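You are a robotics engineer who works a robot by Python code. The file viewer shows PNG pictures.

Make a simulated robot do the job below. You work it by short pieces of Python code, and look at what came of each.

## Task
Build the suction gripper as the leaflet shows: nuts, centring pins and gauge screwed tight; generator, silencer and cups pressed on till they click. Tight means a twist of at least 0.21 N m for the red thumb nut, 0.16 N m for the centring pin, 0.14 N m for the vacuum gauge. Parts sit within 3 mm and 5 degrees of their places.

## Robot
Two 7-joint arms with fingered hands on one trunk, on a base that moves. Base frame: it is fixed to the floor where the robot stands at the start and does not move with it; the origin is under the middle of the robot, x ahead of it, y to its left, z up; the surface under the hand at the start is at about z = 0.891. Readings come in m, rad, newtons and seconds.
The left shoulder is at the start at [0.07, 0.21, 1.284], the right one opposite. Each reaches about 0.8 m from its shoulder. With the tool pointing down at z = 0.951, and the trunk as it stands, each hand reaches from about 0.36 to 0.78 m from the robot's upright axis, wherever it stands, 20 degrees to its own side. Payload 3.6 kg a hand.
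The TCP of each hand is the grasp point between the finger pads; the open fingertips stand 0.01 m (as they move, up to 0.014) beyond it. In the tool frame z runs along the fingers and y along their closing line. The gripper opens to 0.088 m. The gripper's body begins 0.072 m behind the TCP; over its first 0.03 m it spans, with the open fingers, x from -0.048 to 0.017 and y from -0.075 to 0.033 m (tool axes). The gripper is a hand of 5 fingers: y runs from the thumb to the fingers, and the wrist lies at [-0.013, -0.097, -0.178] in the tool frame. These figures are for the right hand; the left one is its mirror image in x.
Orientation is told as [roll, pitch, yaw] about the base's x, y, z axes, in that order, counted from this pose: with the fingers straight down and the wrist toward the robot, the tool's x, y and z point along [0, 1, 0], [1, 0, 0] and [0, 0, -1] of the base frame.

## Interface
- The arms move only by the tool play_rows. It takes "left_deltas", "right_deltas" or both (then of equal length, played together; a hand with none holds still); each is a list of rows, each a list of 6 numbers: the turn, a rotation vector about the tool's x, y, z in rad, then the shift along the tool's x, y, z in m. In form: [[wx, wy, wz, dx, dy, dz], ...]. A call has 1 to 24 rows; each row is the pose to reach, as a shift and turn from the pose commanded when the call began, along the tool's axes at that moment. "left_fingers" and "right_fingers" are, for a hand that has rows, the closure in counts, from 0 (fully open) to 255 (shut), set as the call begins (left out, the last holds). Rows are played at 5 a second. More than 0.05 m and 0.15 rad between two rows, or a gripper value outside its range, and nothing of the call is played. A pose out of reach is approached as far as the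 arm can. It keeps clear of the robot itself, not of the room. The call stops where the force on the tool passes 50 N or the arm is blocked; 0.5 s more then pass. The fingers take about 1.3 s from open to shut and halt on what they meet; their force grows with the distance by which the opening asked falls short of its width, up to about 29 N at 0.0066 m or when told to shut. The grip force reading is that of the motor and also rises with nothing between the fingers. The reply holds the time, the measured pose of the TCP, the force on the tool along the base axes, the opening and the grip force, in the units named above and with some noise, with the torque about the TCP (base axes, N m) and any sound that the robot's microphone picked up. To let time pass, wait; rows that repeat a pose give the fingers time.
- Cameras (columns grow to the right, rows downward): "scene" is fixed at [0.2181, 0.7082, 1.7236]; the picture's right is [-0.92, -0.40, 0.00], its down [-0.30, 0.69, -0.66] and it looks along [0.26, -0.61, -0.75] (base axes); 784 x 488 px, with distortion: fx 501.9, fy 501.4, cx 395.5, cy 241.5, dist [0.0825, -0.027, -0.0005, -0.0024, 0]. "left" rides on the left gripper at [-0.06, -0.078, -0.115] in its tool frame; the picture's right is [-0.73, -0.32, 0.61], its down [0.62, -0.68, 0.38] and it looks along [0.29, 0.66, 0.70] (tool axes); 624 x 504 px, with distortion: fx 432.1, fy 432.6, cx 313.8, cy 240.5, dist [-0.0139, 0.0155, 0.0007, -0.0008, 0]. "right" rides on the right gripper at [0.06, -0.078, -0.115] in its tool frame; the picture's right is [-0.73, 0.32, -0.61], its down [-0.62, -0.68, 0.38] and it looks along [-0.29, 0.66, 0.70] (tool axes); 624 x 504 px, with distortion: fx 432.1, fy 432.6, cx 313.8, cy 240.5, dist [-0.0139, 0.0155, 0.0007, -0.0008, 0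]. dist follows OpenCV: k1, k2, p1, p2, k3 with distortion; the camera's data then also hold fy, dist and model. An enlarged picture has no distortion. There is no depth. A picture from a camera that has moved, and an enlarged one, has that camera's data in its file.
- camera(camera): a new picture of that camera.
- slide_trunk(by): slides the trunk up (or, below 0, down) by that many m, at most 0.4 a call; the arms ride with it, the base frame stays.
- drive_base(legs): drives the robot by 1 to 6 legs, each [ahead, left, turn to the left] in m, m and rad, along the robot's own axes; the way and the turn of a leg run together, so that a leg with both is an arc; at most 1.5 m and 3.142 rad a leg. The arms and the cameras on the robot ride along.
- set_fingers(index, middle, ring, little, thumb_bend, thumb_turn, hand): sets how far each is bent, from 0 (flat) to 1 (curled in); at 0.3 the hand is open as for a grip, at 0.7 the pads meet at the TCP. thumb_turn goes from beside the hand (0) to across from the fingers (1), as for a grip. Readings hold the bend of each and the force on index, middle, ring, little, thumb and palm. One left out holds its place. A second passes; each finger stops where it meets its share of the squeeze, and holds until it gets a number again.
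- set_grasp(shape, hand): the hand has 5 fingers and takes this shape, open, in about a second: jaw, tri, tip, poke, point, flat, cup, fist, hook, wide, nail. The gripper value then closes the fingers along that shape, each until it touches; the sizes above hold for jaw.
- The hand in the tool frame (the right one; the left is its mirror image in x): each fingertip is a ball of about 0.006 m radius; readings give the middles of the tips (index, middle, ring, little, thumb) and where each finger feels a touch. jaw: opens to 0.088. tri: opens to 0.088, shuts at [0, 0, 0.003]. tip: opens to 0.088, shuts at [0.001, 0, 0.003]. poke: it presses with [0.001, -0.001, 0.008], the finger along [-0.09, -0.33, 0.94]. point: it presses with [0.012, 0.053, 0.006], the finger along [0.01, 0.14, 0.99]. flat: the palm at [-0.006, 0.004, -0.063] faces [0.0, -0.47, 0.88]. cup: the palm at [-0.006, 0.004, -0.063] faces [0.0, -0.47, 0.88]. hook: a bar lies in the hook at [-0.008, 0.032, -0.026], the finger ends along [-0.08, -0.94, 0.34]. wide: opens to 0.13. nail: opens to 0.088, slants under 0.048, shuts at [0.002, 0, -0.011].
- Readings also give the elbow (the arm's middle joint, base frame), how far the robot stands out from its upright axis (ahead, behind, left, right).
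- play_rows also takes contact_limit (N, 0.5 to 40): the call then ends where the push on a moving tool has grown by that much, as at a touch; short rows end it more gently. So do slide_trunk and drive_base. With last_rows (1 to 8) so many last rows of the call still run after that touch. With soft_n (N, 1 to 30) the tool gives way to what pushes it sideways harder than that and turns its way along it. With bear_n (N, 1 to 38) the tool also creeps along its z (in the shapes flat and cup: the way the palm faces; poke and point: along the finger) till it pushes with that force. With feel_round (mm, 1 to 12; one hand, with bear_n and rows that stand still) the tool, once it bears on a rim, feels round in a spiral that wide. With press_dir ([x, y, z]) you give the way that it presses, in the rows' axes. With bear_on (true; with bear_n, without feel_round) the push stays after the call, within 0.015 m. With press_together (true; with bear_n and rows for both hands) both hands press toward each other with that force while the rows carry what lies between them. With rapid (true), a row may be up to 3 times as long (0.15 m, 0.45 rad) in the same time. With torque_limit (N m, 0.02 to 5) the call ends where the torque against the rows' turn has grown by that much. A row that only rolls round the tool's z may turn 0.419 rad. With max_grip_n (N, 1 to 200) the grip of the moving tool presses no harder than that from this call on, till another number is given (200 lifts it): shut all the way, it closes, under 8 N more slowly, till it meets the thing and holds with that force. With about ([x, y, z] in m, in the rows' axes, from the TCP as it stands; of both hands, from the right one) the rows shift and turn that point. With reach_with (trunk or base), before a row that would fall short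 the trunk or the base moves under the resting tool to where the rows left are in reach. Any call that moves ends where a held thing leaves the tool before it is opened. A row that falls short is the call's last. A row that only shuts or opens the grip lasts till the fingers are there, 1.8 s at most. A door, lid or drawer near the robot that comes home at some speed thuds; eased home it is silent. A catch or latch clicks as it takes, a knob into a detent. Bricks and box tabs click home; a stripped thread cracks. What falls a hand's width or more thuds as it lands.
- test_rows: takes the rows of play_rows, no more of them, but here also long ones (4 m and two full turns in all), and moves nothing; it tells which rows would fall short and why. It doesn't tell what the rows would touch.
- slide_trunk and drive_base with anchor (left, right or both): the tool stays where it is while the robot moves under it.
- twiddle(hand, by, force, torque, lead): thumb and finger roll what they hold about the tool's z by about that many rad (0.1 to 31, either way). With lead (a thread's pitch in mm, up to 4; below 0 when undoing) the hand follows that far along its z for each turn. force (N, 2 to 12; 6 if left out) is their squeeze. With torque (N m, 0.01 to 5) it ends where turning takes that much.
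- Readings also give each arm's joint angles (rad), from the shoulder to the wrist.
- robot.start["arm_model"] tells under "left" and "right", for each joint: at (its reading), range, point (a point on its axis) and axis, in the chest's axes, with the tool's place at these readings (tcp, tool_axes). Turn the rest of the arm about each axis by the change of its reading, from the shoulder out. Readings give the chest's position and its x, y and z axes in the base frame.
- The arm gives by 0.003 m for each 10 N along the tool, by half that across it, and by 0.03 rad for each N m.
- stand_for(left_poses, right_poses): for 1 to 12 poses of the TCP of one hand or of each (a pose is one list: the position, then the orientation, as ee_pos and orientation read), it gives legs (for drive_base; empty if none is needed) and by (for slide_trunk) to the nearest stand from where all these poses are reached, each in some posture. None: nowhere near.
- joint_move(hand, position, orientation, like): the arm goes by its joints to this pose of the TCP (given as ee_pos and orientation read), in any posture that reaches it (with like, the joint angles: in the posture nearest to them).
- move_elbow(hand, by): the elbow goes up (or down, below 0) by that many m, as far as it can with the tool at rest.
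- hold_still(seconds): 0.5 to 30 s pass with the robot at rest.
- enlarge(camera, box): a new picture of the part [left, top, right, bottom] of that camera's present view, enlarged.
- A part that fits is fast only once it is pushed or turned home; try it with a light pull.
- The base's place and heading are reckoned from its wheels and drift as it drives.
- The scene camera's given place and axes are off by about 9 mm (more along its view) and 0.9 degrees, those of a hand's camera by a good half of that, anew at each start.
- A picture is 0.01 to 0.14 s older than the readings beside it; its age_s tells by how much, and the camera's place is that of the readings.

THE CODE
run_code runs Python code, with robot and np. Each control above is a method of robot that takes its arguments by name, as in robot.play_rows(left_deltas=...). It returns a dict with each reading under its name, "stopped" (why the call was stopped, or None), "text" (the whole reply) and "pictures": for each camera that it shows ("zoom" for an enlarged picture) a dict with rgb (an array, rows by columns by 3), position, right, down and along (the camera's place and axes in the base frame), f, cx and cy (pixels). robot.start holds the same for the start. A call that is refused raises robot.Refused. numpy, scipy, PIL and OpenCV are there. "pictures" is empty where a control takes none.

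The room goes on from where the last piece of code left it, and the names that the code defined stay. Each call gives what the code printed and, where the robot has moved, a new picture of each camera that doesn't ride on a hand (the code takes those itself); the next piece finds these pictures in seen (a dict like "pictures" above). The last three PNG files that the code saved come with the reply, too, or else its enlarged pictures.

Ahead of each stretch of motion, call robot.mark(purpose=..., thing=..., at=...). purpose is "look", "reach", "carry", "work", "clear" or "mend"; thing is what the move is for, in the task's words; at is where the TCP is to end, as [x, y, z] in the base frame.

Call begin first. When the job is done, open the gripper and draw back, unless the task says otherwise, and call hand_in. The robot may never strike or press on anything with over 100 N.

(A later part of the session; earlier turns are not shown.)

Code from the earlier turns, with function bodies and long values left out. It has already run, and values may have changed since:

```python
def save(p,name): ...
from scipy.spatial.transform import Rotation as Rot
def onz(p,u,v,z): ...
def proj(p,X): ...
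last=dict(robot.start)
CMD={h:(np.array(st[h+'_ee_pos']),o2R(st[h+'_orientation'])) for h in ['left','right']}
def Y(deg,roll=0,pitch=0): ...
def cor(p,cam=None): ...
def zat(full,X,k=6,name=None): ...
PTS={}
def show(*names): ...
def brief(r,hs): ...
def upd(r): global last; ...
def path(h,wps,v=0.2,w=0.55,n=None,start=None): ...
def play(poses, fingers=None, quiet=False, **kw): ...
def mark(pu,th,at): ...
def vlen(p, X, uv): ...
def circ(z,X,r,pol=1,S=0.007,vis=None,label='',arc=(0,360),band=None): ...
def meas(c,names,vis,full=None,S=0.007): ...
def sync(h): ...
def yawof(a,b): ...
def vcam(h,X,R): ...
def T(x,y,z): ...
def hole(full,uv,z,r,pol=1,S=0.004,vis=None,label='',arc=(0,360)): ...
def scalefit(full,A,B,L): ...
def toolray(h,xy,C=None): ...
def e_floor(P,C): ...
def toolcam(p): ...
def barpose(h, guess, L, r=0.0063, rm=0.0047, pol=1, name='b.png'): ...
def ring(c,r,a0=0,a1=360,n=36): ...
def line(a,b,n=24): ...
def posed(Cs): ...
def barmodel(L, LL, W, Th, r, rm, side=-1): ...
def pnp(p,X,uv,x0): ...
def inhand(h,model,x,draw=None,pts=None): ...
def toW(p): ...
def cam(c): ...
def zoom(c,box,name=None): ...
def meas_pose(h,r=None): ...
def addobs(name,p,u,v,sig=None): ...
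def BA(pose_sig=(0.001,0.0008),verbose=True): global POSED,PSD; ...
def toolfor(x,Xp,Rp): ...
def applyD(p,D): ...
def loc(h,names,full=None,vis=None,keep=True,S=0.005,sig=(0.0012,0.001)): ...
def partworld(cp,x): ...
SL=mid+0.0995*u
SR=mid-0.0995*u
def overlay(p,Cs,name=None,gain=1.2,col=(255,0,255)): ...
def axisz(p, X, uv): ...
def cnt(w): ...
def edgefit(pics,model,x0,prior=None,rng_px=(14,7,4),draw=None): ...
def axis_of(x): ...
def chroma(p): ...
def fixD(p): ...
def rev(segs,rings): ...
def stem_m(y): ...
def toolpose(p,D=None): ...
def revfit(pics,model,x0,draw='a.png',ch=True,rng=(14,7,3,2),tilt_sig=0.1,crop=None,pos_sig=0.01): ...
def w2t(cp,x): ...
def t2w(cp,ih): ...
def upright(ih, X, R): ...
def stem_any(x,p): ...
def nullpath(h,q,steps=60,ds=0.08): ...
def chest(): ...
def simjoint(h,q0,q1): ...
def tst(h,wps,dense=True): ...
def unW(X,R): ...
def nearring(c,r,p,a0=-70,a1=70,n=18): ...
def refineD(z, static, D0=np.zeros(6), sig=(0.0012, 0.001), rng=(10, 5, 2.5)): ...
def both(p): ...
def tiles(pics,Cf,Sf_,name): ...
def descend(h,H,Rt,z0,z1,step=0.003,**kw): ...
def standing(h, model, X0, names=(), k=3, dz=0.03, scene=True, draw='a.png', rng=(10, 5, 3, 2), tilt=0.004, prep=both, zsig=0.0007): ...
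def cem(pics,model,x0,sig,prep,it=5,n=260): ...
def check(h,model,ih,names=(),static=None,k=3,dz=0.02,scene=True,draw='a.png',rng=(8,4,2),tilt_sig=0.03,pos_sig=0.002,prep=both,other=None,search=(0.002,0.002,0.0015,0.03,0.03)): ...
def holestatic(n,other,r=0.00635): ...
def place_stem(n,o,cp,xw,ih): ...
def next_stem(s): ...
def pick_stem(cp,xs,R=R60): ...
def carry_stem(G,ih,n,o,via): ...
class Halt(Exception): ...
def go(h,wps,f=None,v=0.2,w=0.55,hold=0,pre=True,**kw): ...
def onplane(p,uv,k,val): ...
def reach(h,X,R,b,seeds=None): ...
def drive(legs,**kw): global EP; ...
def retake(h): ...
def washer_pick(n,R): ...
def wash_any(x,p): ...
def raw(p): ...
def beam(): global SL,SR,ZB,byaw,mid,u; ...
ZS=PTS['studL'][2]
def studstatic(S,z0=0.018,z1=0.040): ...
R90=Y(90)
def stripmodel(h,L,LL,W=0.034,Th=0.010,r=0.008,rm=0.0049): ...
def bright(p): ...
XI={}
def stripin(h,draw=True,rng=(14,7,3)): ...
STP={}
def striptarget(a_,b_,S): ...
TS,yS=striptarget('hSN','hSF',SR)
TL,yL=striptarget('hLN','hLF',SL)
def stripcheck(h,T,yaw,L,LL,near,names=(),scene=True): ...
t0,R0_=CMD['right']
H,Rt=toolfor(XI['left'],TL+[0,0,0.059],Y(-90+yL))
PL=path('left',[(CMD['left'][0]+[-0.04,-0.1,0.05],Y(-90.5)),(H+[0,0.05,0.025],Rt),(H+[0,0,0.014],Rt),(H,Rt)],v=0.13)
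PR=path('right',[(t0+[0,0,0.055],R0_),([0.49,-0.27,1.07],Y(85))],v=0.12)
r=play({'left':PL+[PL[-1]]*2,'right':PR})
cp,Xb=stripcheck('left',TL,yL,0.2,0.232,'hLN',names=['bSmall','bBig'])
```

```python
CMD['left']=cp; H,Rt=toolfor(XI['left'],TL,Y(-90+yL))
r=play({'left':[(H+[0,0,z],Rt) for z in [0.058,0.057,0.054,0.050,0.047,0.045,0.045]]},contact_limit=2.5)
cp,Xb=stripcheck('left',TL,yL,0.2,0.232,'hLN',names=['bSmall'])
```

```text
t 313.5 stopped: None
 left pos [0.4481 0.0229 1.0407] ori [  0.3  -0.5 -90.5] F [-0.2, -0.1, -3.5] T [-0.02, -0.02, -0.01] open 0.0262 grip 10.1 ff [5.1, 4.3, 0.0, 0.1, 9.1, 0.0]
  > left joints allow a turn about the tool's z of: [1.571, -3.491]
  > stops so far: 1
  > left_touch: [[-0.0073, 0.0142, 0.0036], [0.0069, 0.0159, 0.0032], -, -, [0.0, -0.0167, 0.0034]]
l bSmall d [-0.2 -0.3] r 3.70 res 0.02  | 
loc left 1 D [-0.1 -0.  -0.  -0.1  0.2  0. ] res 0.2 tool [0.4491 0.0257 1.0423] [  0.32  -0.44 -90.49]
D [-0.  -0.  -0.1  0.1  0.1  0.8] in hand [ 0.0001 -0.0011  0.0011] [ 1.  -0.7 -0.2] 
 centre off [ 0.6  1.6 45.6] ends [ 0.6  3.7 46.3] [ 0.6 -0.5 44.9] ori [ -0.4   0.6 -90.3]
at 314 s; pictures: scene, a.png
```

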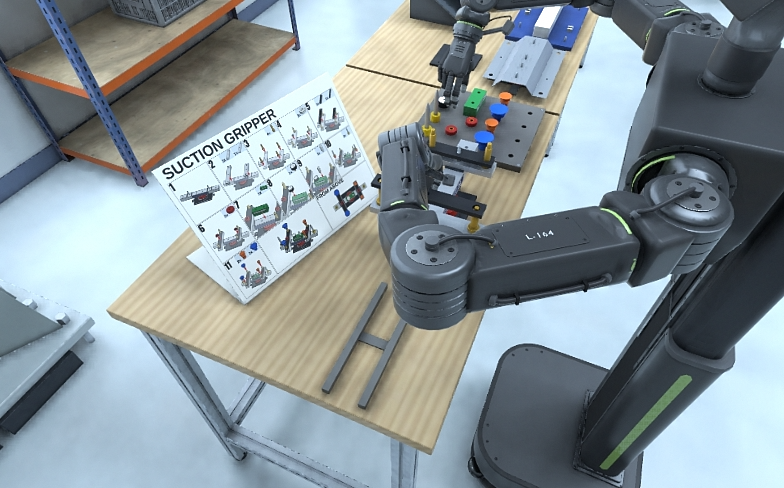

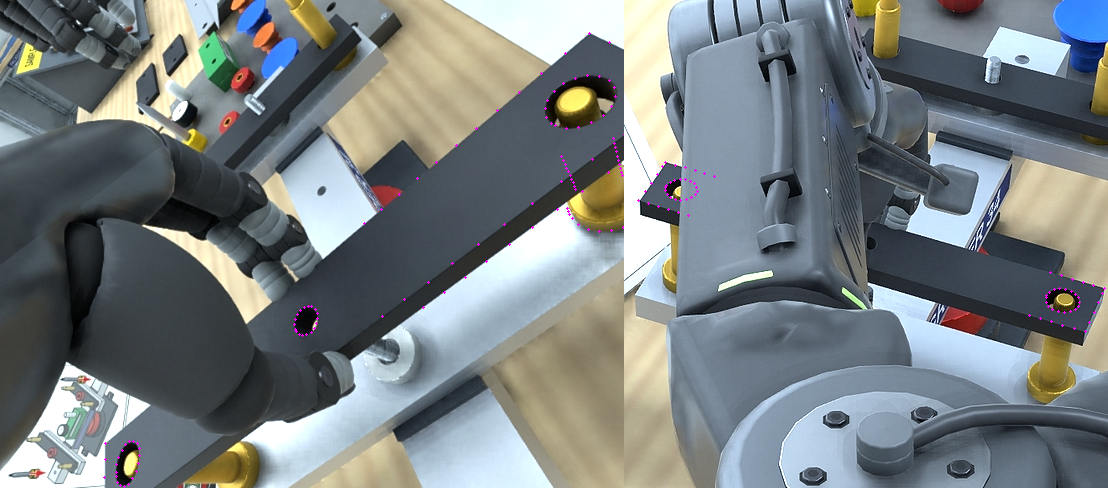

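```python
CMD['left']=cp; H,Rt=toolfor(XI['left'],TL,Y(-90+yL))
r=play({'left':[(H+[0,0,z],Rt) for z in [0.045,0.044,0.044]]},quiet=True)
cp,Xb=stripcheck('left',TL,yL,0.2,0.232,'hLN',names=['bSmall'])
```

```text
l bSmall d [-0.6  0.2] r 3.70 res 0.01  | 
loc left 1 D [-0.1 -0.2 -0.  -0.4  0.2  0. ] res 0.4 tool [0.4476 0.0226 1.0401] [  1.18  -1.21 -89.46]
D [-0.1 -0.2 -0.1 -0.5  0.1  0.6] in hand [ 0.0001 -0.0011  0.0011] [ 1.1 -0.7 -0.1] 
 centre off [-0.7 -1.4 43.7] ends [-0.7 -0.9 42.8] [-0.7 -1.9 44.6] ori [  0.5  -0.2 -89.4]
at 314 s; pictures: scene, a.png
```

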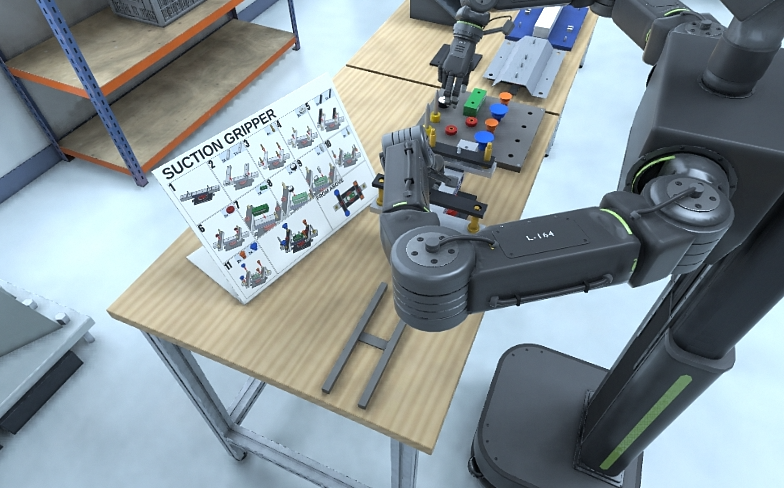

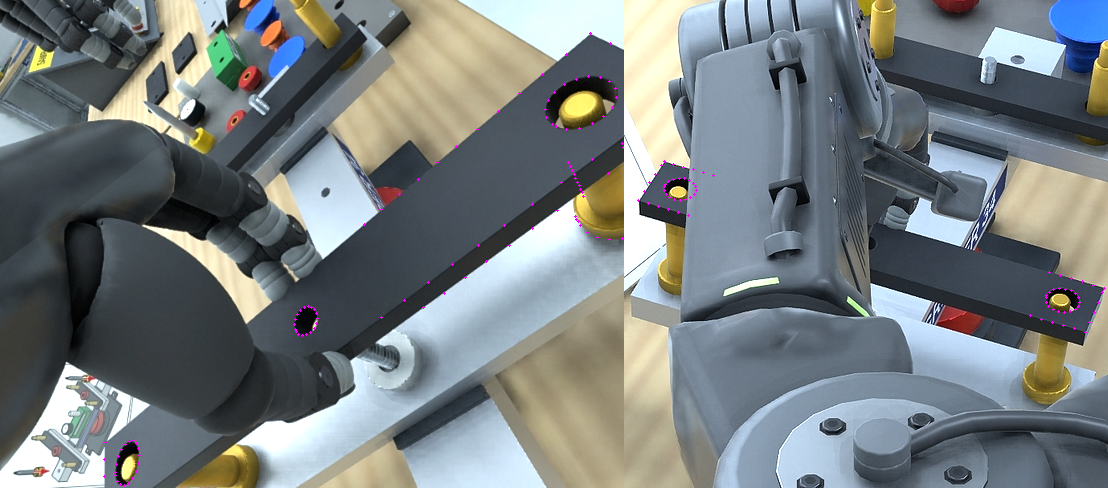

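```python
def blend(cp,H,Rt,g):
    X=np.r_[cp[0][:2]+g*(H[:2]-cp[0][:2]),H[2]]; return X,Rot.from_rotvec(g*Rot.from_matrix(Rt@cp[1].T).as_rotvec()).as_matrix()@cp[1]
CMD['left']=cp; H,Rt=blend(cp,*toolfor(XI['left'],TL,Y(-90+yL)),0.55)
r=descend('left',H,Rt,Xb[2]-TL[2],0.0005,step=0.003,contact_limit=2.5)
cp,Xb=stripcheck('left',TL,yL,0.2,0.232,'hLN',names=['bSmall'])
```

```text
t 317.9 stopped: None
 left pos [0.4459 0.0209 0.9955] ori [  0.6  -1.3 -89.5] F [0.1, -0.5, -2.7] T [0.0, -0.03, -0.02] open 0.0262 grip 10.3 ff [5.0, 4.2, 0.0, 0.1, 9.2, 0.0]
  > left joints allow a turn about the tool's z of: [2.269, -3.491]
  > stops so far: 1
  > left_touch: [[-0.0078, 0.015, 0.0043], [0.0068, 0.0142, 0.0031], -, -, [0.0003, -0.0166, 0.0028]]
l bSmall d [-0.3  0.1] r 3.67 res 0.02  | 
loc left 1 D [-0.  -0.1 -0.  -0.2  0.1  0. ] res 0.2 tool [0.4487 0.0229 0.9972] [  0.57  -1.24 -89.46]
D [-0.   0.  -0.1 -0.   0.1  0.4] in hand [ 0.0001 -0.0013  0.001 ] [ 1.1 -0.5 -0.1] 
 centre off [ 0.2 -0.7  0.8] ends [ 0.2 -0.2  0.8] [ 0.2 -1.1  0.8] ori [  0.   -0.1 -89.3]
at 318 s; pictures: scene, a.png
```

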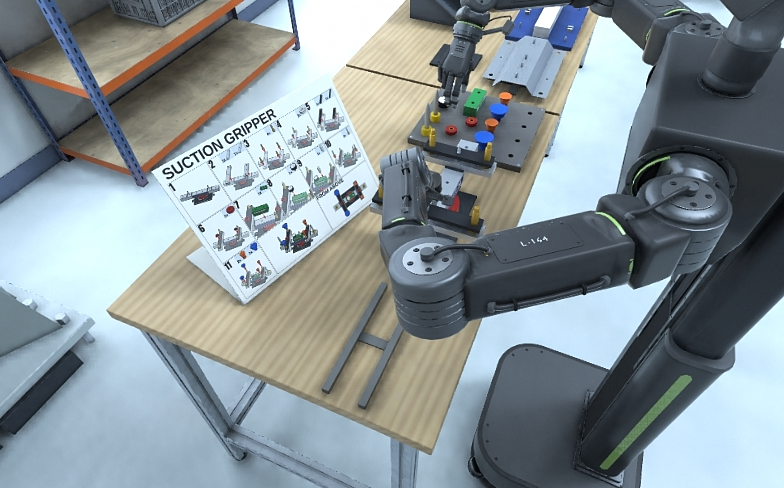

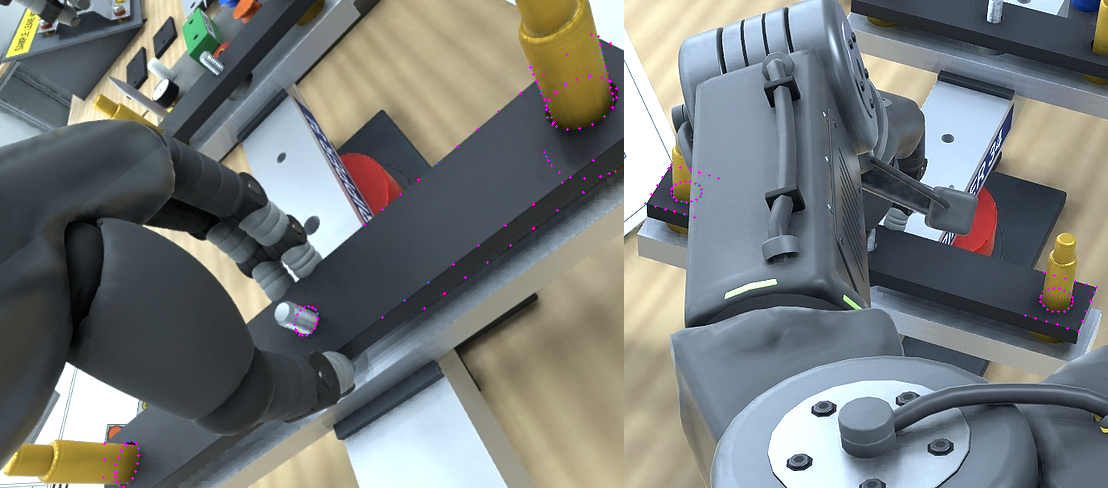

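```python
t0,R0_=CMD['left']; PARK=np.array([0.45,0.33,1.07]); RP=Y(-90,pitch=-20)
print(proj(vcam('left',PARK,RP),np.array([SL+[0,0,0.05],SR+[0,0,0.05],PTS['bL'],STP['hLN'][:3]+[0,0,0.1],STP['hLF'][:3]+[0,0,0.1]])))
mark('clear','long black strip',PARK)
play({'left':[CMD['left']]*3},fingers={'left':cnt(0.052)},quiet=True)
go('left',[(t0+[0,0.003,0.055],R0_),(t0+[0,0.12,0.08],Y(-90,pitch=-8)),(PARK,RP)],v=0.2)
show('nut1','nut2','pin1','pin2','gauge','sil','genL','genR')
R45=Y(45); G=PTS['nut1']+[0,0,-0.003]; mark('reach','red thumb nut',G)
r=upd(robot.set_grasp(shape='tip',hand='right'))
sync('right'); go('right',[(G+[-0.008,0.01,0.09],Y(52)),(G+[0,0,0.04],R45)],f=cnt(0.046),v=0.12,hold=2); print(last['right_fingertips'])
Rf=cam('right'); save(Rf,'a.png'); zn=zat(Rf,PTS['nut1']-[0,0,0.005],5,'b.png'); save(cam('left'),'c.png')
```

```text
[[326.8259 148.2352]
 [309.94   101.6666]
 [371.1173 208.3191]
 [359.8658  18.7767]
 [210.0473 171.2212]]
t 323.3 stopped: None
 left pos [0.4498 0.3285 1.0685] ori [ -0.5 -19.9 -89.8] F [0.1, 0.0, -0.2] T [-0.03, 0.0, 0.02] open 0.0532 grip 0.1 ff [0.1, 0.0, 0.1, 0.0, 0.1, 0.0]
  > left joints allow a turn about the tool's z of: [0.0, -2.443]
  > stops so far: 1
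nut1 [ 0.5232 -0.3561  0.9154] [0.6 0.5 0.6]
nut2 [ 0.4852 -0.412   0.9154] [0.6 0.6 0.6]
pin1 [ 0.5823 -0.3301  0.9928] [0.9 0.7 0.8]
pin2 [ 0.5821 -0.3961  0.9928] [0.9 0.7 0.8]
gauge [ 0.5822 -0.4616  0.9234] [0.8 0.6 0.7]
sil [ 0.582  -0.5273  0.9339] [1.2 1.1 1.4]
genL [ 0.5023 -0.4705  0.9289] [0.7 0.6 0.6]
genR [ 0.5022 -0.5244  0.9289] [0.7 0.7 0.7]
t 327.1 stopped: None
 right pos [ 0.5236 -0.3618  0.9503] ori [ 0.3  0.  44.6] F [-0.4, 0.3, 0.5] T [-0.03, 0.0, -0.02] open 0.0454 grip 0.1 ff [0.0, 0.0, 0.1, 0.0, 0.0, 0.0]
  > right joints allow a turn about the tool's z of: [0.175, -1.047]
  > stops so far: 1
  > right_mean force: [-0.01, 0.04, -0.23]
[[0.001, 0.029, 0.0026], [-0.0069, -0.0028, -0.0395], [-0.0214, -0.0062, -0.0462], [-0.0316, -0.0068, -0.0509], [0.0004, -0.0286, 0.0022]]
at 327 s; pictures: scene, a.png, b.png, c.png
```

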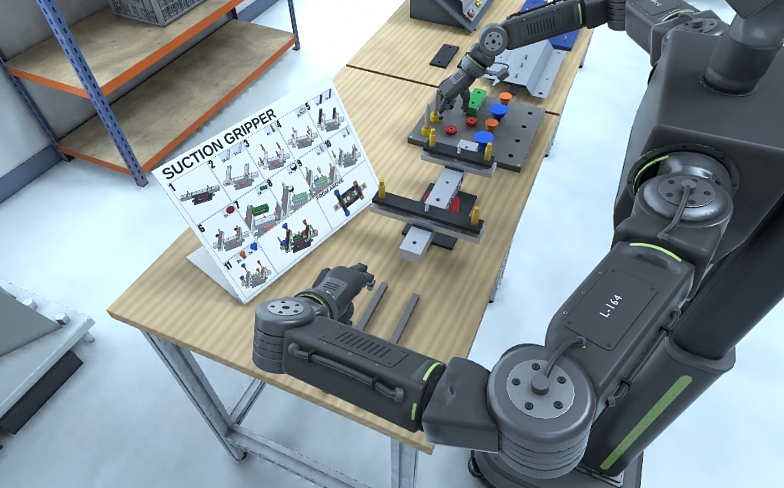

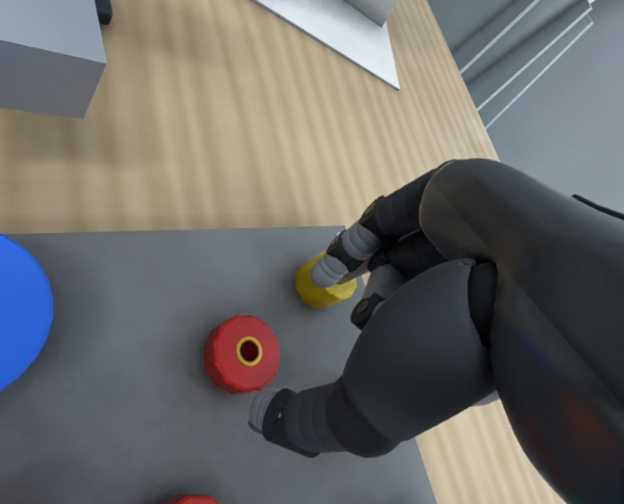

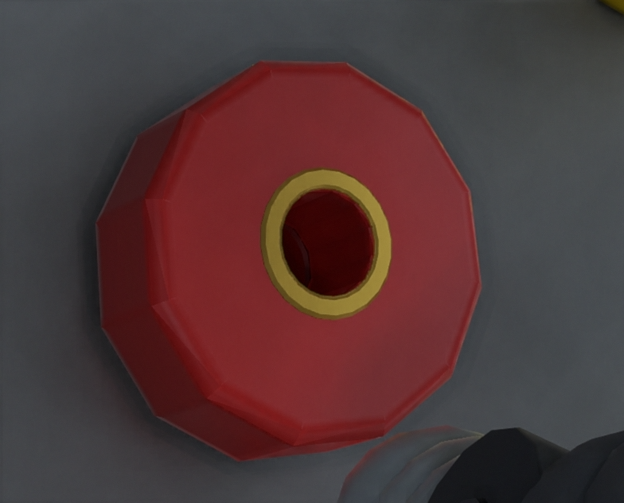

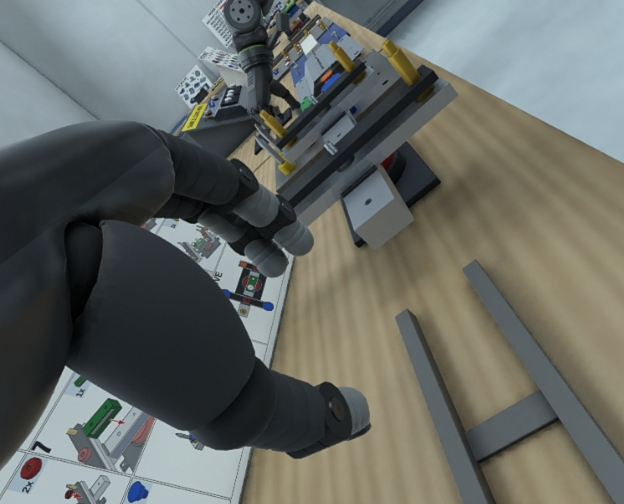

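```python
vis=[]; cp,D=loc('right',['nut1'],Rf,vis); Z=applyD(cor(zn),D); N1=PTS['nut1']
for uv in [(263,63),(346,64),(421,112),(470,190),(481,284),(452,372),(383,437),(296,444),(213,399),(153,303),(146,200),(187,111)]:
    X=onz(Z,*uv,N1[2]-0.001); d=X-N1; print('%.1f %.0f'%(np.linalg.norm(d[:2])*1e3,np.degrees(np.arctan2(d[1],d[0]))),end=' | ')
print()
for a_,b_ in [((153,303),(102,329)),((146,200),(97,221)),((213,399),(158,416)),((296,444),(240,460))]:
    X=onz(Z,*a_,N1[2]-0.001); print(axisz(Z,X,b_),end=' ')
print(); print('ring',[np.linalg.norm((onz(Z,*uv,N1[2])-N1)[:2]).round(4) for uv in [(326,170),(391,243),(328,318),(265,243)]])
zs_=zat(cam('scene'),PTS['nut2'],6,'a.png'); zat(cam('left'),SL+[0,0,0.04],6,'b.png')
```

```text
r nut1 d [-1.1  0.1] r 4.54 res 0.03  | 
loc right 1 D [ 0.   0.2 -0.1  0.9 -0.1  0.2] res 0.9 tool [ 0.5249 -0.3564  0.9513] [ 0.33  0.07 44.89]
15.8 96 | 15.7 66 | 15.5 35 | 15.6 5 | 15.5 -25 | 15.6 -55 | 16.1 -87 | 16.0 -116 | 16.1 -145 | 16.2 -176 | 16.2 156 | 16.1 126 | 
(0.905, 0.0004) (0.9057, 0.0002) (0.905, 0.0001) (0.9052, 0.0) 
ring [np.float64(0.0059), np.float64(0.0058), np.float64(0.0062), np.float64(0.0061)]
at 327 s; pictures: a.png, b.png
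```

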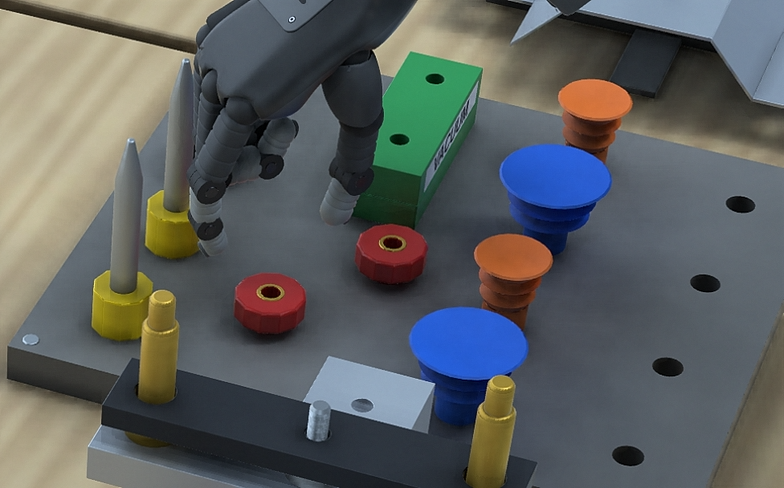

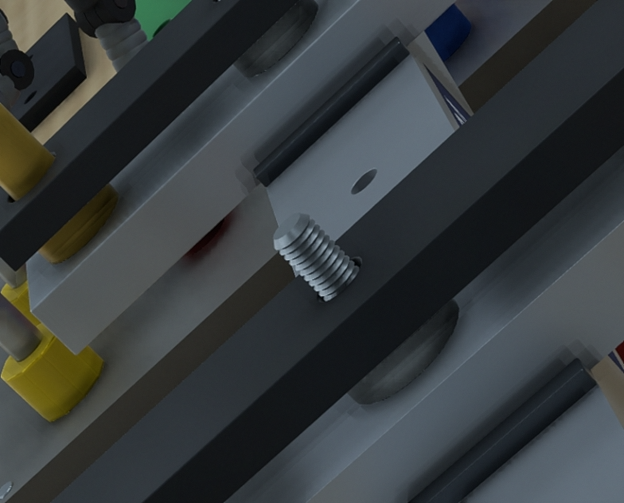

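```python
R50=Y(50); CMD['right']=cp; G=np.r_[N1[:2],0.9125]-R50@[0.0008,0,0]
go('right',[(G+[0,0,0.02],R50),(G,R50)],v=0.07,hold=1,quiet=True)
def near(h,n,dz=0):
    full=cam(h); vis=[]; c,D=loc(h,[n],full,vis,keep=False); return c
cp=near('right','nut1'); print('nut in tool',cp[1].T@(N1-cp[0]))
```

```text
r nut1 d [-1.4 -0.1] r 4.37 res 0.02  | 
loc right 1 D [ 0.   0.2 -0.   1.  -0.2  0.1] res 1.0 tool [ 0.5241 -0.358   0.9137] [-0.29 -0.17 49.66]
nut in tool [ 0.0019  0.0009 -0.0017]
at 329 s; pictures: scene, 740_zoom.png
```

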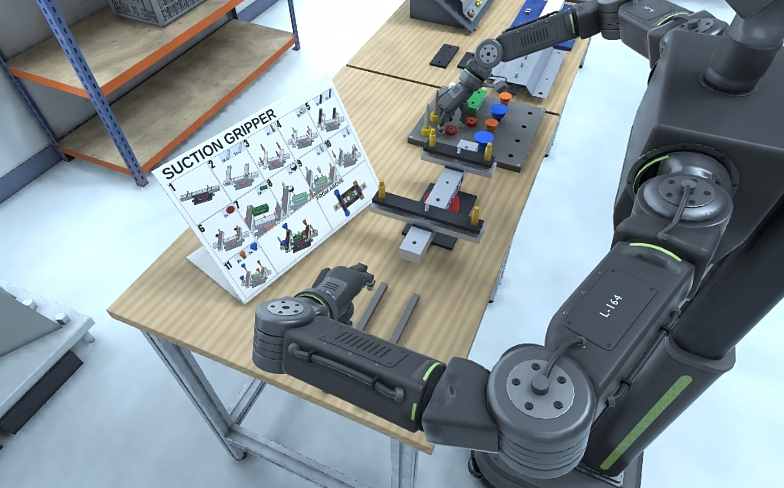

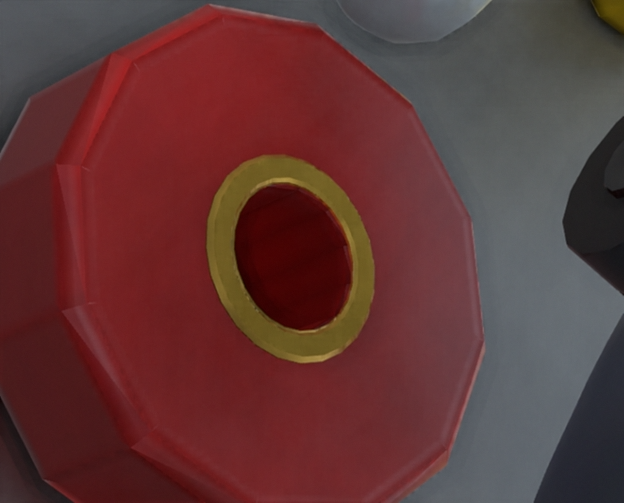

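```python
CMD['right']=cp; G=cp[0]+cp[1]@[0.0006,0.0003,0.0004]
play({'right':[(G,cp[1])]*6},fingers={'right':255},max_grip_n=7)
mark('carry','red thumb nut',SL+[0,0,0.06])
r=play({'right':[(G+[0,0,z],cp[1]) for z in [0.002,0.006,0.012,0.019,0.026,0.03]]},contact_limit=5)
# origin: middle of the top face
NUT=rev([(-0.0095,-0.002,.0158,.0158,8)],[(0,.006,-180,180),(0,.0044,-180,180),(-0.0104,.0157,-70,70),(-0.001,.0155,110,250)])
NUTS=rev([(-0.0095,-0.002,.0158,.0158,8)],[(-0.0104,.0157,-75,75)])
def nut_any(x,p): return (NUT if p['cam']=='right' else NUTS)(x,p)
ihn=(np.array([0.0012,-0.001,-0.002]),np.array([0,0,-1.]))
cp,xw,ihn,pics=check('right',nut_any,ihn,k=3,dz=-0.004,scene=True,search=(0.001,0.001,0.001,0.05,0.05),tilt_sig=0.1,pos_sig=0.001,rng=(5,3,2))
```

```text
t 330.9 stopped: None
 right pos [ 0.5222 -0.3616  0.9123] ori [-0.2  0.  49.6] F [0.1, 0.5, 0.1] T [-0.01, 0.0, -0.01] open 0.0275 grip 6.4 ff [6.6, 0.1, 0.1, 0.0, 6.6, 0.1]
  > right joints allow a turn about the tool's z of: [0.175, -1.047]
  > stops so far: 1
  > right_mean force: [0.22, -0.21, -0.01]
  > right_touch: [[0.0002, 0.0152, 0.0026], -, -, -, [-0.0003, -0.0153, 0.0016]]
t 332.8 stopped: None
 right pos [ 0.5216 -0.3617  0.9421] ori [-0.2  0.  49.6] F [-0.6, -0.2, -0.2] T [-0.01, 0.02, 0.0] open 0.0271 grip 6.7 ff [6.6, 0.0, 0.0, 0.1, 6.5, 0.0]
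  > right joints allow a turn about the tool's z of: [0.349, -1.047]
  > stops so far: 1
  > right_touch: [[-0.0006, 0.015, 0.0026], -, -, -, [-0.0008, -0.0161, 0.0019]]
D [-0.1  0.4 -0.1  1.8  0.3 -0.8] part [ 0.5226 -0.3576  0.9459] tilt [-0.7  1.3] in hand [ 0.0008 -0.0004 -0.003 ] [ 0.0159  0.0123 -0.9998]
at 333 s; pictures: scene, a.png
```

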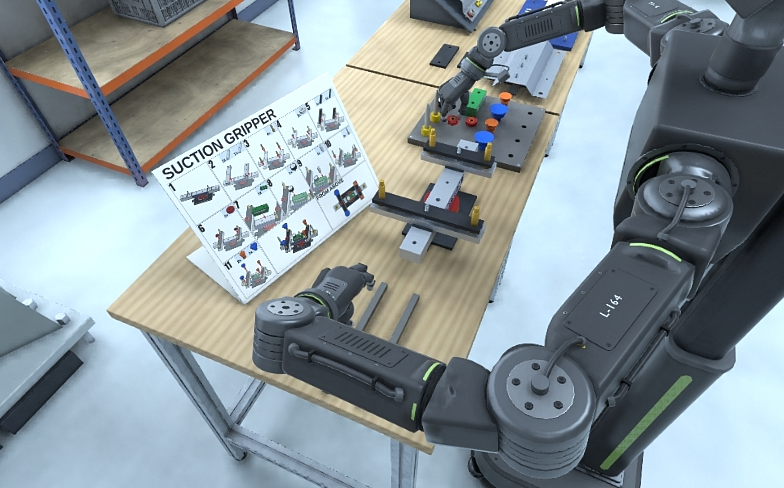

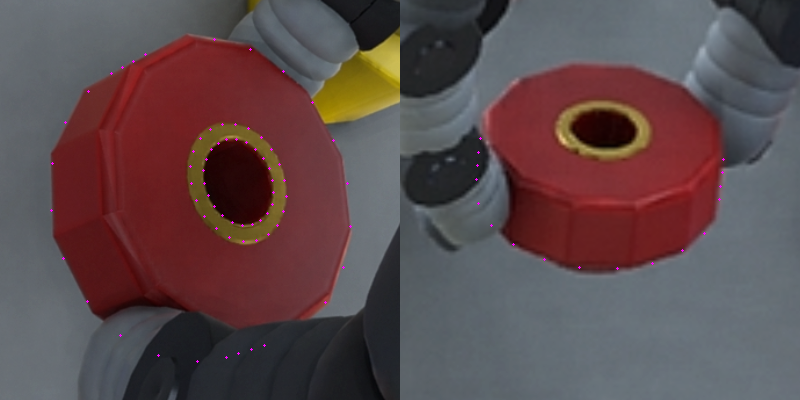

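```python
NUTS=rev([(-0.0095,-0.002,.0158,.0158,8)],[(-0.0104,.0157,-75,75),(0,.006,-180,180)])
def leftview(names=('bL',),k=6,dz=0):
    def f(x0):
        full=cam('left'); _,D=loc('left',list(names),full,keep=False); return applyD(cor(zat(full,x0[:3]+[0,0,dz],k)),D)
    return f
CMD['right']=cp; H,Rt=upright(ihn,np.r_[SL[:2],ZS+0.016+0.004],R90); t0=cp[0]
go('right',[(t0+[-0.01,0.02,0.08],Y(53)),([0.47,-0.23,1.075],Y(70)),([0.452,-0.06,1.068],Y(87)),(H+[0,-0.002,0.025],Rt),(H,Rt)],v=0.18,hold=2); print(last['right_joint angles'])
studtop=lambda S:studstatic(S,0.035,0.044)
cp,xw,ihn,pics=check('right',nut_any,ihn,names=['bL'],static=studtop(SL),k=3,dz=-0.008,search=None,tilt_sig=0.05,pos_sig=0.0007,rng=(10,5,3,2),other=leftview(dz=-0.008)); print(xw[:3]-0.016*axis_of(xw)-np.r_[SL[:2],ZS])
```

```text
t 337.1 stopped: None
 right pos [0.4491 0.0224 1.0237] ori [ 1.  -0.9 90. ] F [0.0, -0.3, -0.4] T [0.0, 0.0, 0.0] open 0.0271 grip 7.1 ff [6.6, 0.1, 0.1, 0.0, 6.5, 0.1]
  > right joints allow a turn about the tool's z of: [2.793, -1.396]
  > stops so far: 1
  > right_mean force: [0.05, 0.05, -0.2]
  > right_touch: [[-0.0001, 0.0141, 0.0026], -, -, -, [-0.0014, -0.016, 0.0016]]
[1.436, 0.475, -1.599, 1.777, 1.66, -0.878, -0.347]
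r bL d [-0.7  0.8] r 4.37 res 0.02  | 
loc right 1 D [-0.3  0.1 -0.   0.2  0.9 -0. ] res 0.9 tool [0.4493 0.0269 1.0234] [ 1.04 -0.87 89.99]
l bL d [-0.5  1.2] r 4.35 res 0.06  | 
loc left 1 D [ 0.1 -0.3 -0.  -0.5 -0.2  0. ] res 0.5 tool [0.4502 0.3308 1.0693] [ -0.22 -19.97 -89.78]
D [-0.1  0.1 -0.   0.4  0.1 -0.5] part [0.4478 0.0261 1.0281] tilt [-0.2  0. ] in hand [ 0.0011 -0.0009 -0.0039] [ 0.0216  0.0156 -0.9996]
[-0.0008  0.0014  0.0044]
at 337 s; pictures: scene, a.png
```

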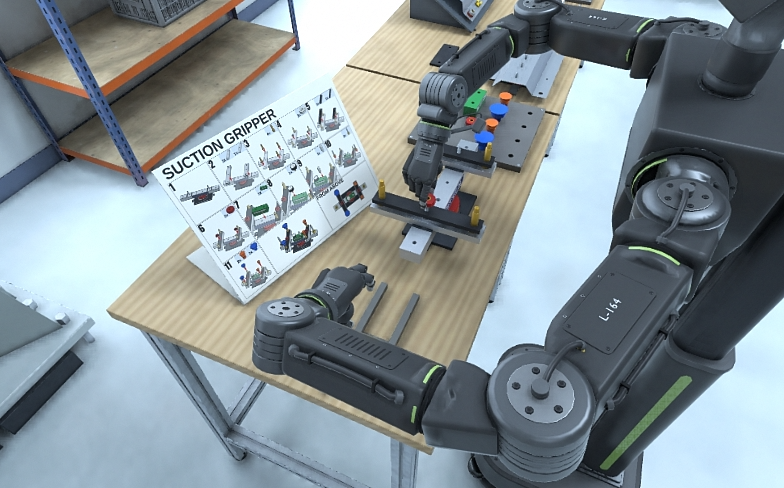

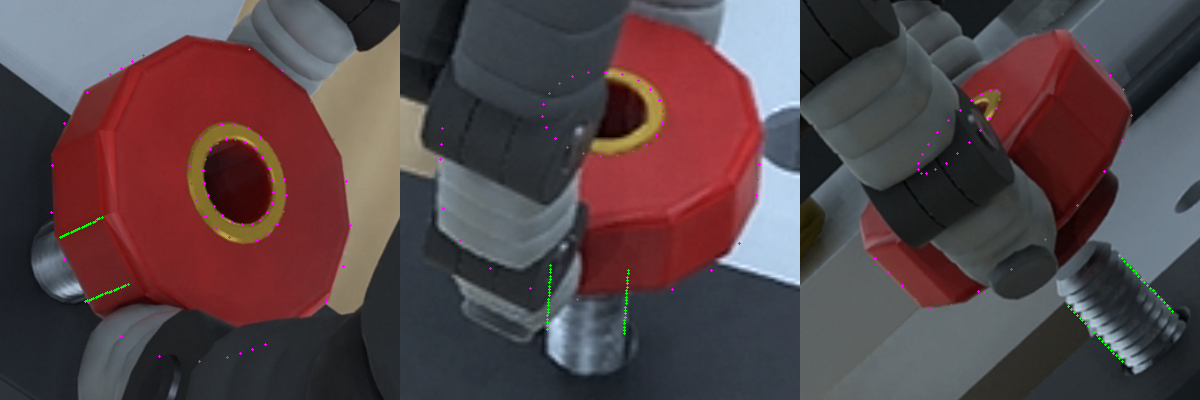

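```python
CMD['right']=cp; H,Rt=blend(cp,*upright(ihn,np.r_[SL[:2],ZS+0.016],cp[1]),0.65); z0=xw[2]-ZS-0.016
mark('work','red thumb nut',H-[0,0,0.012])
r=play({'right':[(H+[0,0,z],Rt) for z in np.r_[z0-0.0005,np.arange(z0-0.0015,-0.009,-0.0012)]]},contact_limit=2.5)
cp,xw,ihn,pics=check('right',nut_any,ihn,names=['bL'],k=3,dz=-0.008,search=None,tilt_sig=0.05,pos_sig=0.0007,rng=(10,5,3,2),other=leftview(dz=-0.008)); print(xw[:3]-0.016*axis_of(xw)-np.r_[SL[:2],ZS])
```

```text
t 339.3 stopped: stopped in row 9 (right hand): the force on the tool changed by as much as was asked; the commanded pose now lies on the row's line, as far along as the tool got
 right pos [0.4489 0.0202 1.0186] ori [ 1.  -0.9 89.9] F [-0.2, 0.8, 1.4] T [0.04, -0.01, 0.01] open 0.0273 grip 6.8 ff [7.4, 0.1, 0.0, 0.0, 6.3, 0.0]
  > right joints allow a turn about the tool's z of: [2.793, -1.396]
  > stops so far: 1
  > stopped in row 9 (right hand): the force on the tool changed by as much as was asked; the commanded pose now lies on the row's line, as far along as the tool got
  > right_touch: [[0.0008, 0.0158, 0.0031], -, -, -, [-0.0001, -0.0146, 0.0023]]
r bL d [1.3 0.8] r 4.38 res 0.02  | 
loc right 1 D [ 0.1 -0.4  0.  -1.1 -0.2 -0.1] res 1.1 tool [0.4499 0.0243 1.0185] [ 0.92 -0.84 90.06]
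l bL d [-0.7  1.2] r 4.31 res 0.06  | 
loc left 1 D [ 0.  -0.3 -0.  -0.6 -0.1  0.1] res 0.6 tool [0.4503 0.3308 1.0691] [ -0.22 -19.97 -89.78]
D [ 0.1 -0.4  0.  -1.1 -0.4 -0.3] part [0.4488 0.0237 1.0231] tilt [ 0.1 -0.2] in hand [ 0.001  -0.0006 -0.0043] [ 0.0141  0.0117 -0.9998]
[ 0.0001 -0.001  -0.0006]
at 339 s; pictures: scene, a.png
```

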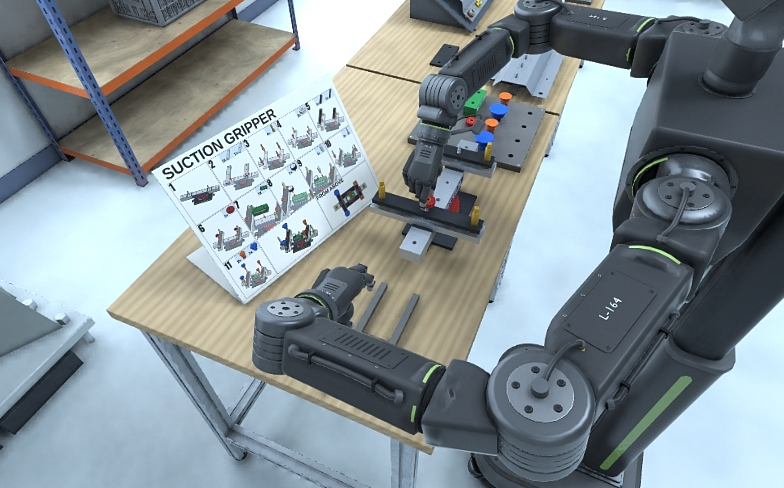

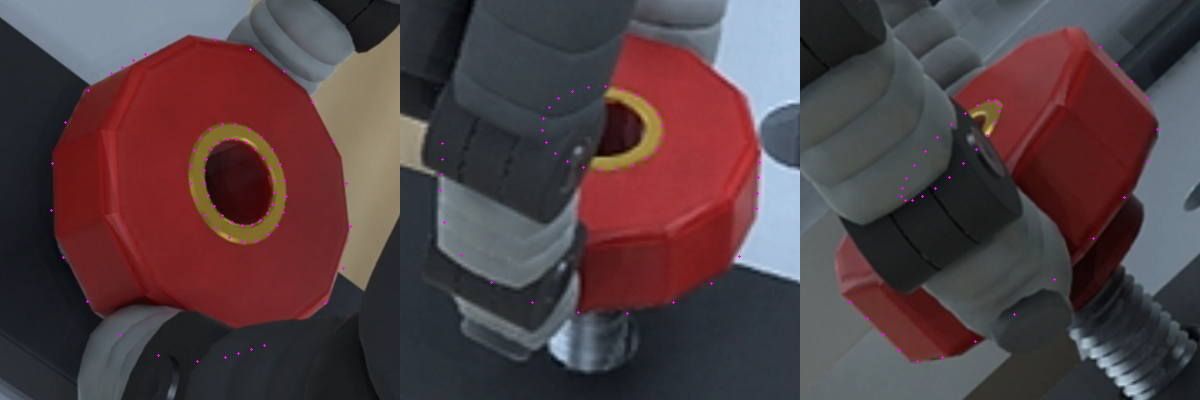

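```python
def nutstate(S,names=('bL',),draw='a.png'):
    global cp,xw,ihn
    cp,xw,ihn,pics=check('right',nut_any,ihn,names=list(names),k=3,dz=-0.008,search=None,tilt_sig=0.05,pos_sig=0.001,rng=(12,6,3,2),other=leftview(dz=-0.008),draw=draw); print('nut bottom from stud tip',((xw[:3]-0.016*axis_of(xw)-np.r_[S[:2],ZS])*1e3).round(1))
CMD['right']=cp
r=play({'right':[(cp[0]+[0,0.0007,0],cp[1])]*6},bear_n=3)
nutstate(SL)
```

```text
t 341.1 stopped: None
 right pos [0.4486 0.0203 1.0152] ori [ 1.  -0.8 89.9] F [-0.9, 0.3, -0.6] T [0.01, 0.02, -0.03] open 0.0273 grip 6.6 ff [6.8, 0.0, 0.0, 0.0, 6.8, 0.0]
  > right joints allow a turn about the tool's z of: [2.793, -1.396]
  > stops so far: 1
  > right_mean force: [0.17, 0.06, -0.16]
  > right_touch: [[0.0001, 0.0166, 0.0027], -, -, -, [-0.0017, -0.0151, 0.0016]]
r bL d [-0.   0.8] r 4.38 res 0.02  | 
loc right 1 D [-0.2 -0.1 -0.  -0.2  0.5 -0. ] res 0.5 tool [0.4493 0.0254 1.014 ] [ 0.91 -0.79 90.02]
l bL d [-0.6  1.2] r 4.31 res 0.08  | 
loc left 1 D [ 0.1 -0.3 -0.  -0.5 -0.1  0.1] res 0.5 tool [0.4502 0.3307 1.0692] [ -0.22 -19.96 -89.78]
D [-0.2 -0.1 -0.  -0.2  0.5 -0.3] part [0.4482 0.0246 1.0183] tilt [-1.1  0.4] in hand [ 0.0011 -0.0006 -0.004 ] [ 0.0357  0.0206 -0.9992]
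nut bottom from stud tip [-0.1 -0.3 -5.4]
at 341 s; pictures: scene, a.png
```

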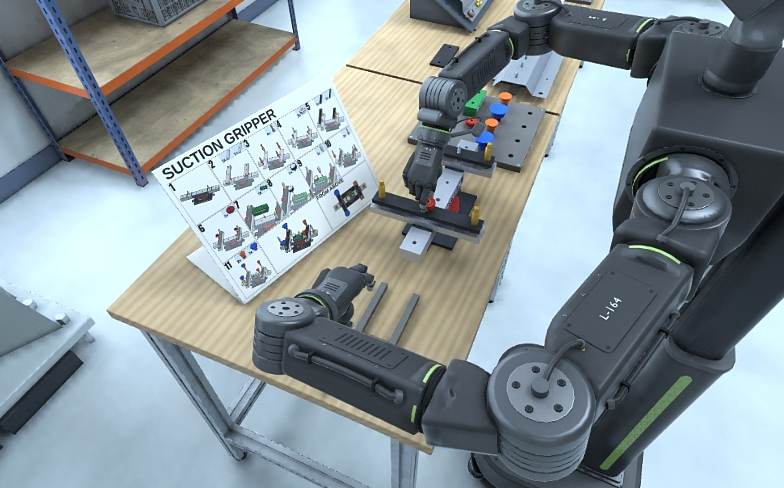

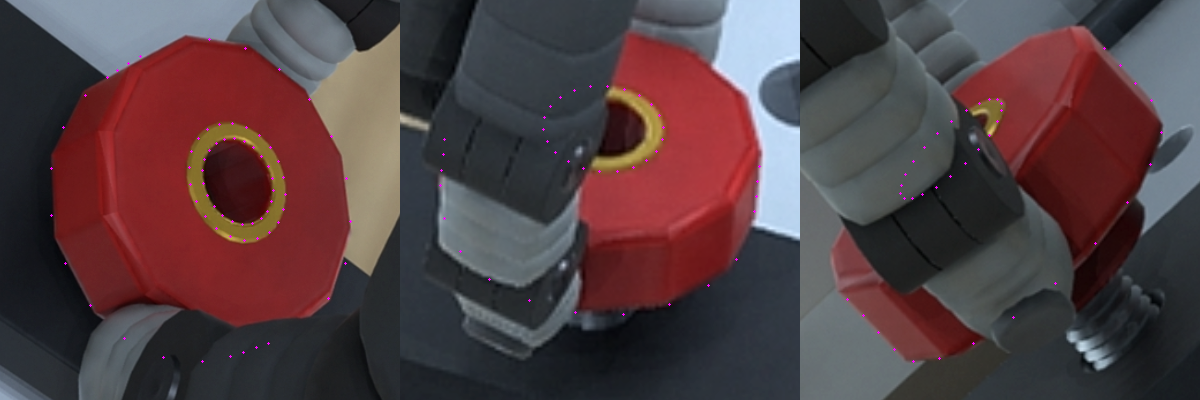

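```python
r=play({'right':[CMD['right']]*7},bear_n=3)
nutstate(SL)
```

```text
t 342.8 stopped: None
 right pos [0.4492 0.0206 1.0108] ori [ 1.  -0.9 89.9] F [0.9, -0.1, 3.7] T [-0.02, 0.0, 0.0] open 0.0274 grip 7.2 ff [7.6, 0.0, 0.1, 0.1, 6.3, 0.0]
  > right joints allow a turn about the tool's z of: [2.793, -1.396]
  > stops so far: 1
  > right_mean force: [0.43, 0.33, 1.9]
  > right_touch: [[-0.0004, 0.0158, 0.0029], -, -, -, [-0.0011, -0.0153, 0.0025]]
r bL d [-1.1  0.4] r 4.37 res 0.02  | 
loc right 1 D [-0.3  0.2 -0.   0.6  0.8  0. ] res 0.8 tool [0.4491 0.0253 1.0115] [ 0.82 -0.84 90.09]
l bL d [-0.6  1.3] r 4.32 res 0.06  | 
loc left 1 D [ 0.1 -0.3 -0.  -0.6 -0.1  0.1] res 0.6 tool [0.4502 0.3307 1.0693] [ -0.21 -19.97 -89.79]
D [-0.3  0.2 -0.   0.7  0.8 -0.2] part [0.4485 0.025  1.0165] tilt [-0.9  1.4] in hand [ 0.0007 -0.0002 -0.0048] [ 0.0304  0.0393 -0.9988]
nut bottom from stud tip [ 0.1 -0.2 -7.2]
at 343 s; pictures: scene, a.png
```

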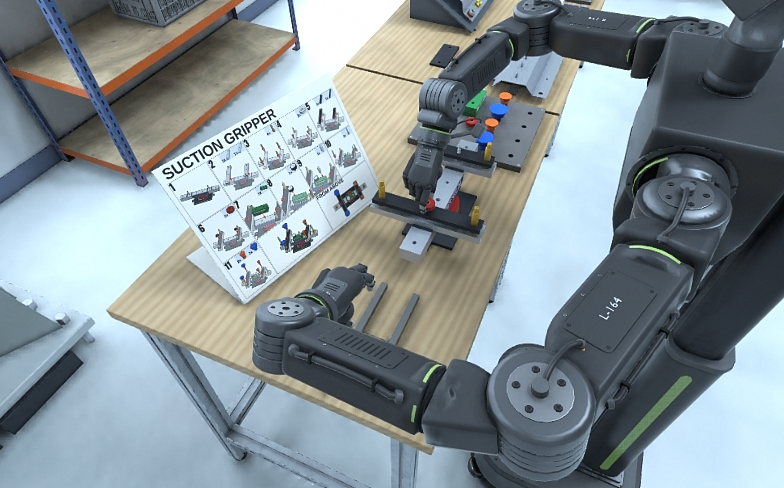

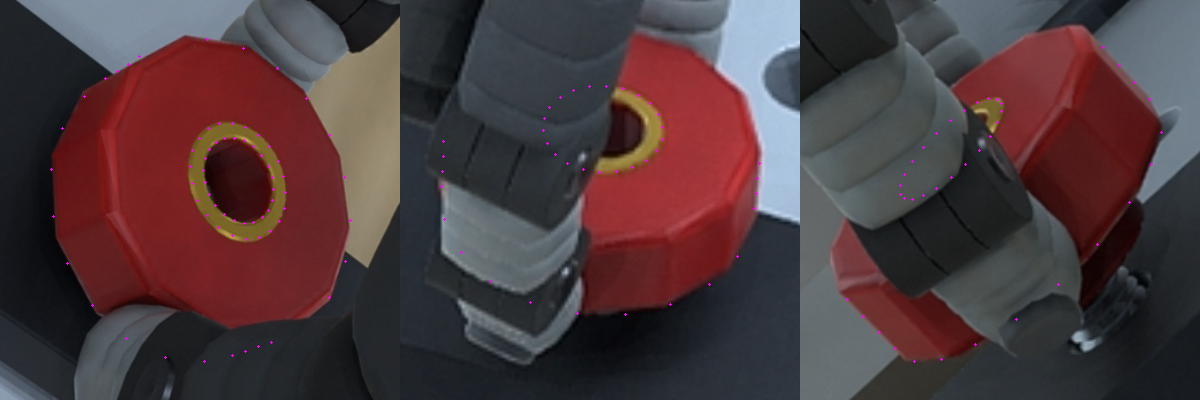

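```python
def twid(**k):
    r=upd(robot.twiddle(hand='right',**k)); brief(r,['right']); CMD['right']=meas_pose('right'); return r
r=twid(by=6.3,force=6,torque=0.27,lead=1.25)
nutstate(SL)
```

```text
t 365.3 stopped: None
 right pos [0.448  0.0219 1.009 ] ori [ 1.  -0.8 89.9] F [0.3, 0.1, 0.1] T [-0.02, 0.05, 0.0] open 0.0285 grip 0.1 ff [0.0, 0.1, 0.1, 0.1, 0.0, 0.0]
  > stops so far: 1
  > fingers rolled: 6.336
  > strokes: 11
r bL d [0.5 0.2] r 4.37 res 0.02  | 
loc right 1 D [ 0.  -0.1  0.  -0.4 -0.1 -0. ] res 0.4 tool [0.4493 0.0257 1.0088] [ 0.88 -0.79 90.19]
l bL d [-0.6  1.2] r 4.32 res 0.07  | 
loc left 1 D [ 0.  -0.3 -0.  -0.6 -0.1  0.1] res 0.6 tool [0.4502 0.3307 1.0692] [ -0.22 -19.96 -89.78]
D [ 0.  -0.1  0.  -0.5 -0.2 -0.5] part [0.4485 0.0251 1.0145] tilt [0.5 0.7] in hand [ 0.0007 -0.0002 -0.0054] [ 0.0069  0.0252 -0.9997]
nut bottom from stud tip [-0.2  0.1 -9.2]
at 365 s; pictures: scene, a.png
```

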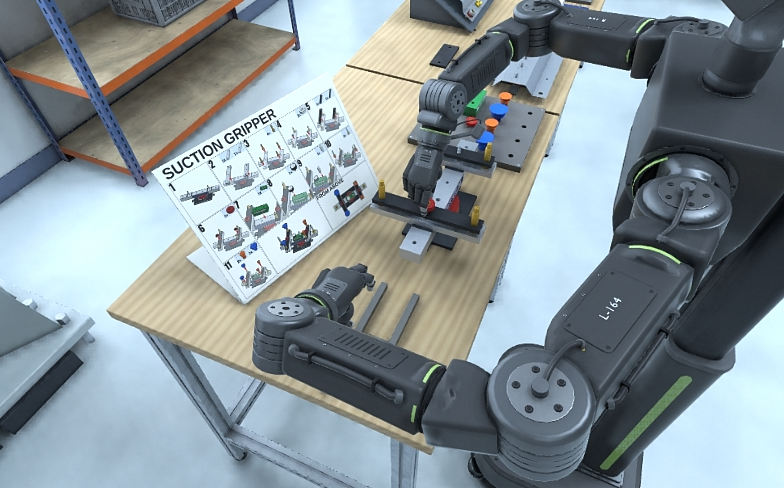

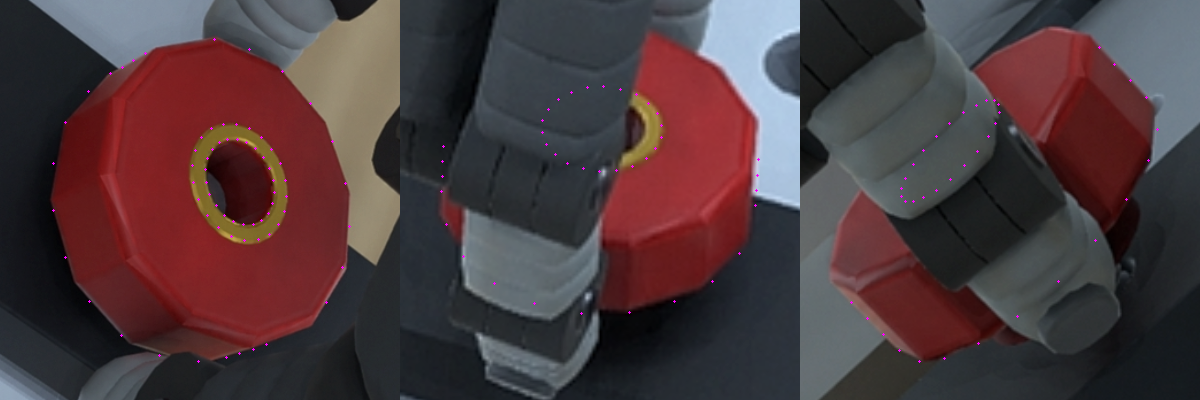

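```python
r=twid(by=18,force=6,torque=0.28,lead=1.0)
nutstate(SL)
```

```text
t 427.6 stopped: the grip shut on nothing
 right pos [0.4368 0.0053 1.0089] ori [ -1.    0.9 -73.4] F [-0.2, -2.3, -0.2] T [0.0, 0.02, -0.02] open 0.0000 grip 8.8 ff [0.0, 0.0, 0.1, 0.0, 0.0, 0.0]
  > stops so far: 1
  > fingers rolled: 16.127
  > strokes: 22
  > stopped: the grip shut on nothing
  > right_mean force: [-2.17, -2.32, 0.18]
bL out | 
loc right 0 D [0. 0. 0. 0. 0. 0.] res 0.0 tool [0.4364 0.0097 1.0109] [ -1.01   1.   -73.14]
l bL d [-0.6  1.2] r 4.31 res 0.07  | 
loc left 1 D [ 0.1 -0.3 -0.  -0.5 -0.1  0.1] res 0.5 tool [0.4501 0.3305 1.0694] [ -0.2  -19.95 -89.78]
D [ 0.1 -0.2  0.  -0.8 -0.5 -0.4] part [0.44   0.0119 1.0176] tilt [ 5.  -0.7] in hand [ 0.0029 -0.001  -0.0068] [ 0.0623  0.019  -0.9979]
nut bottom from stud tip [-10.  -12.7  -6. ]
at 428 s; pictures: scene, a.png
```

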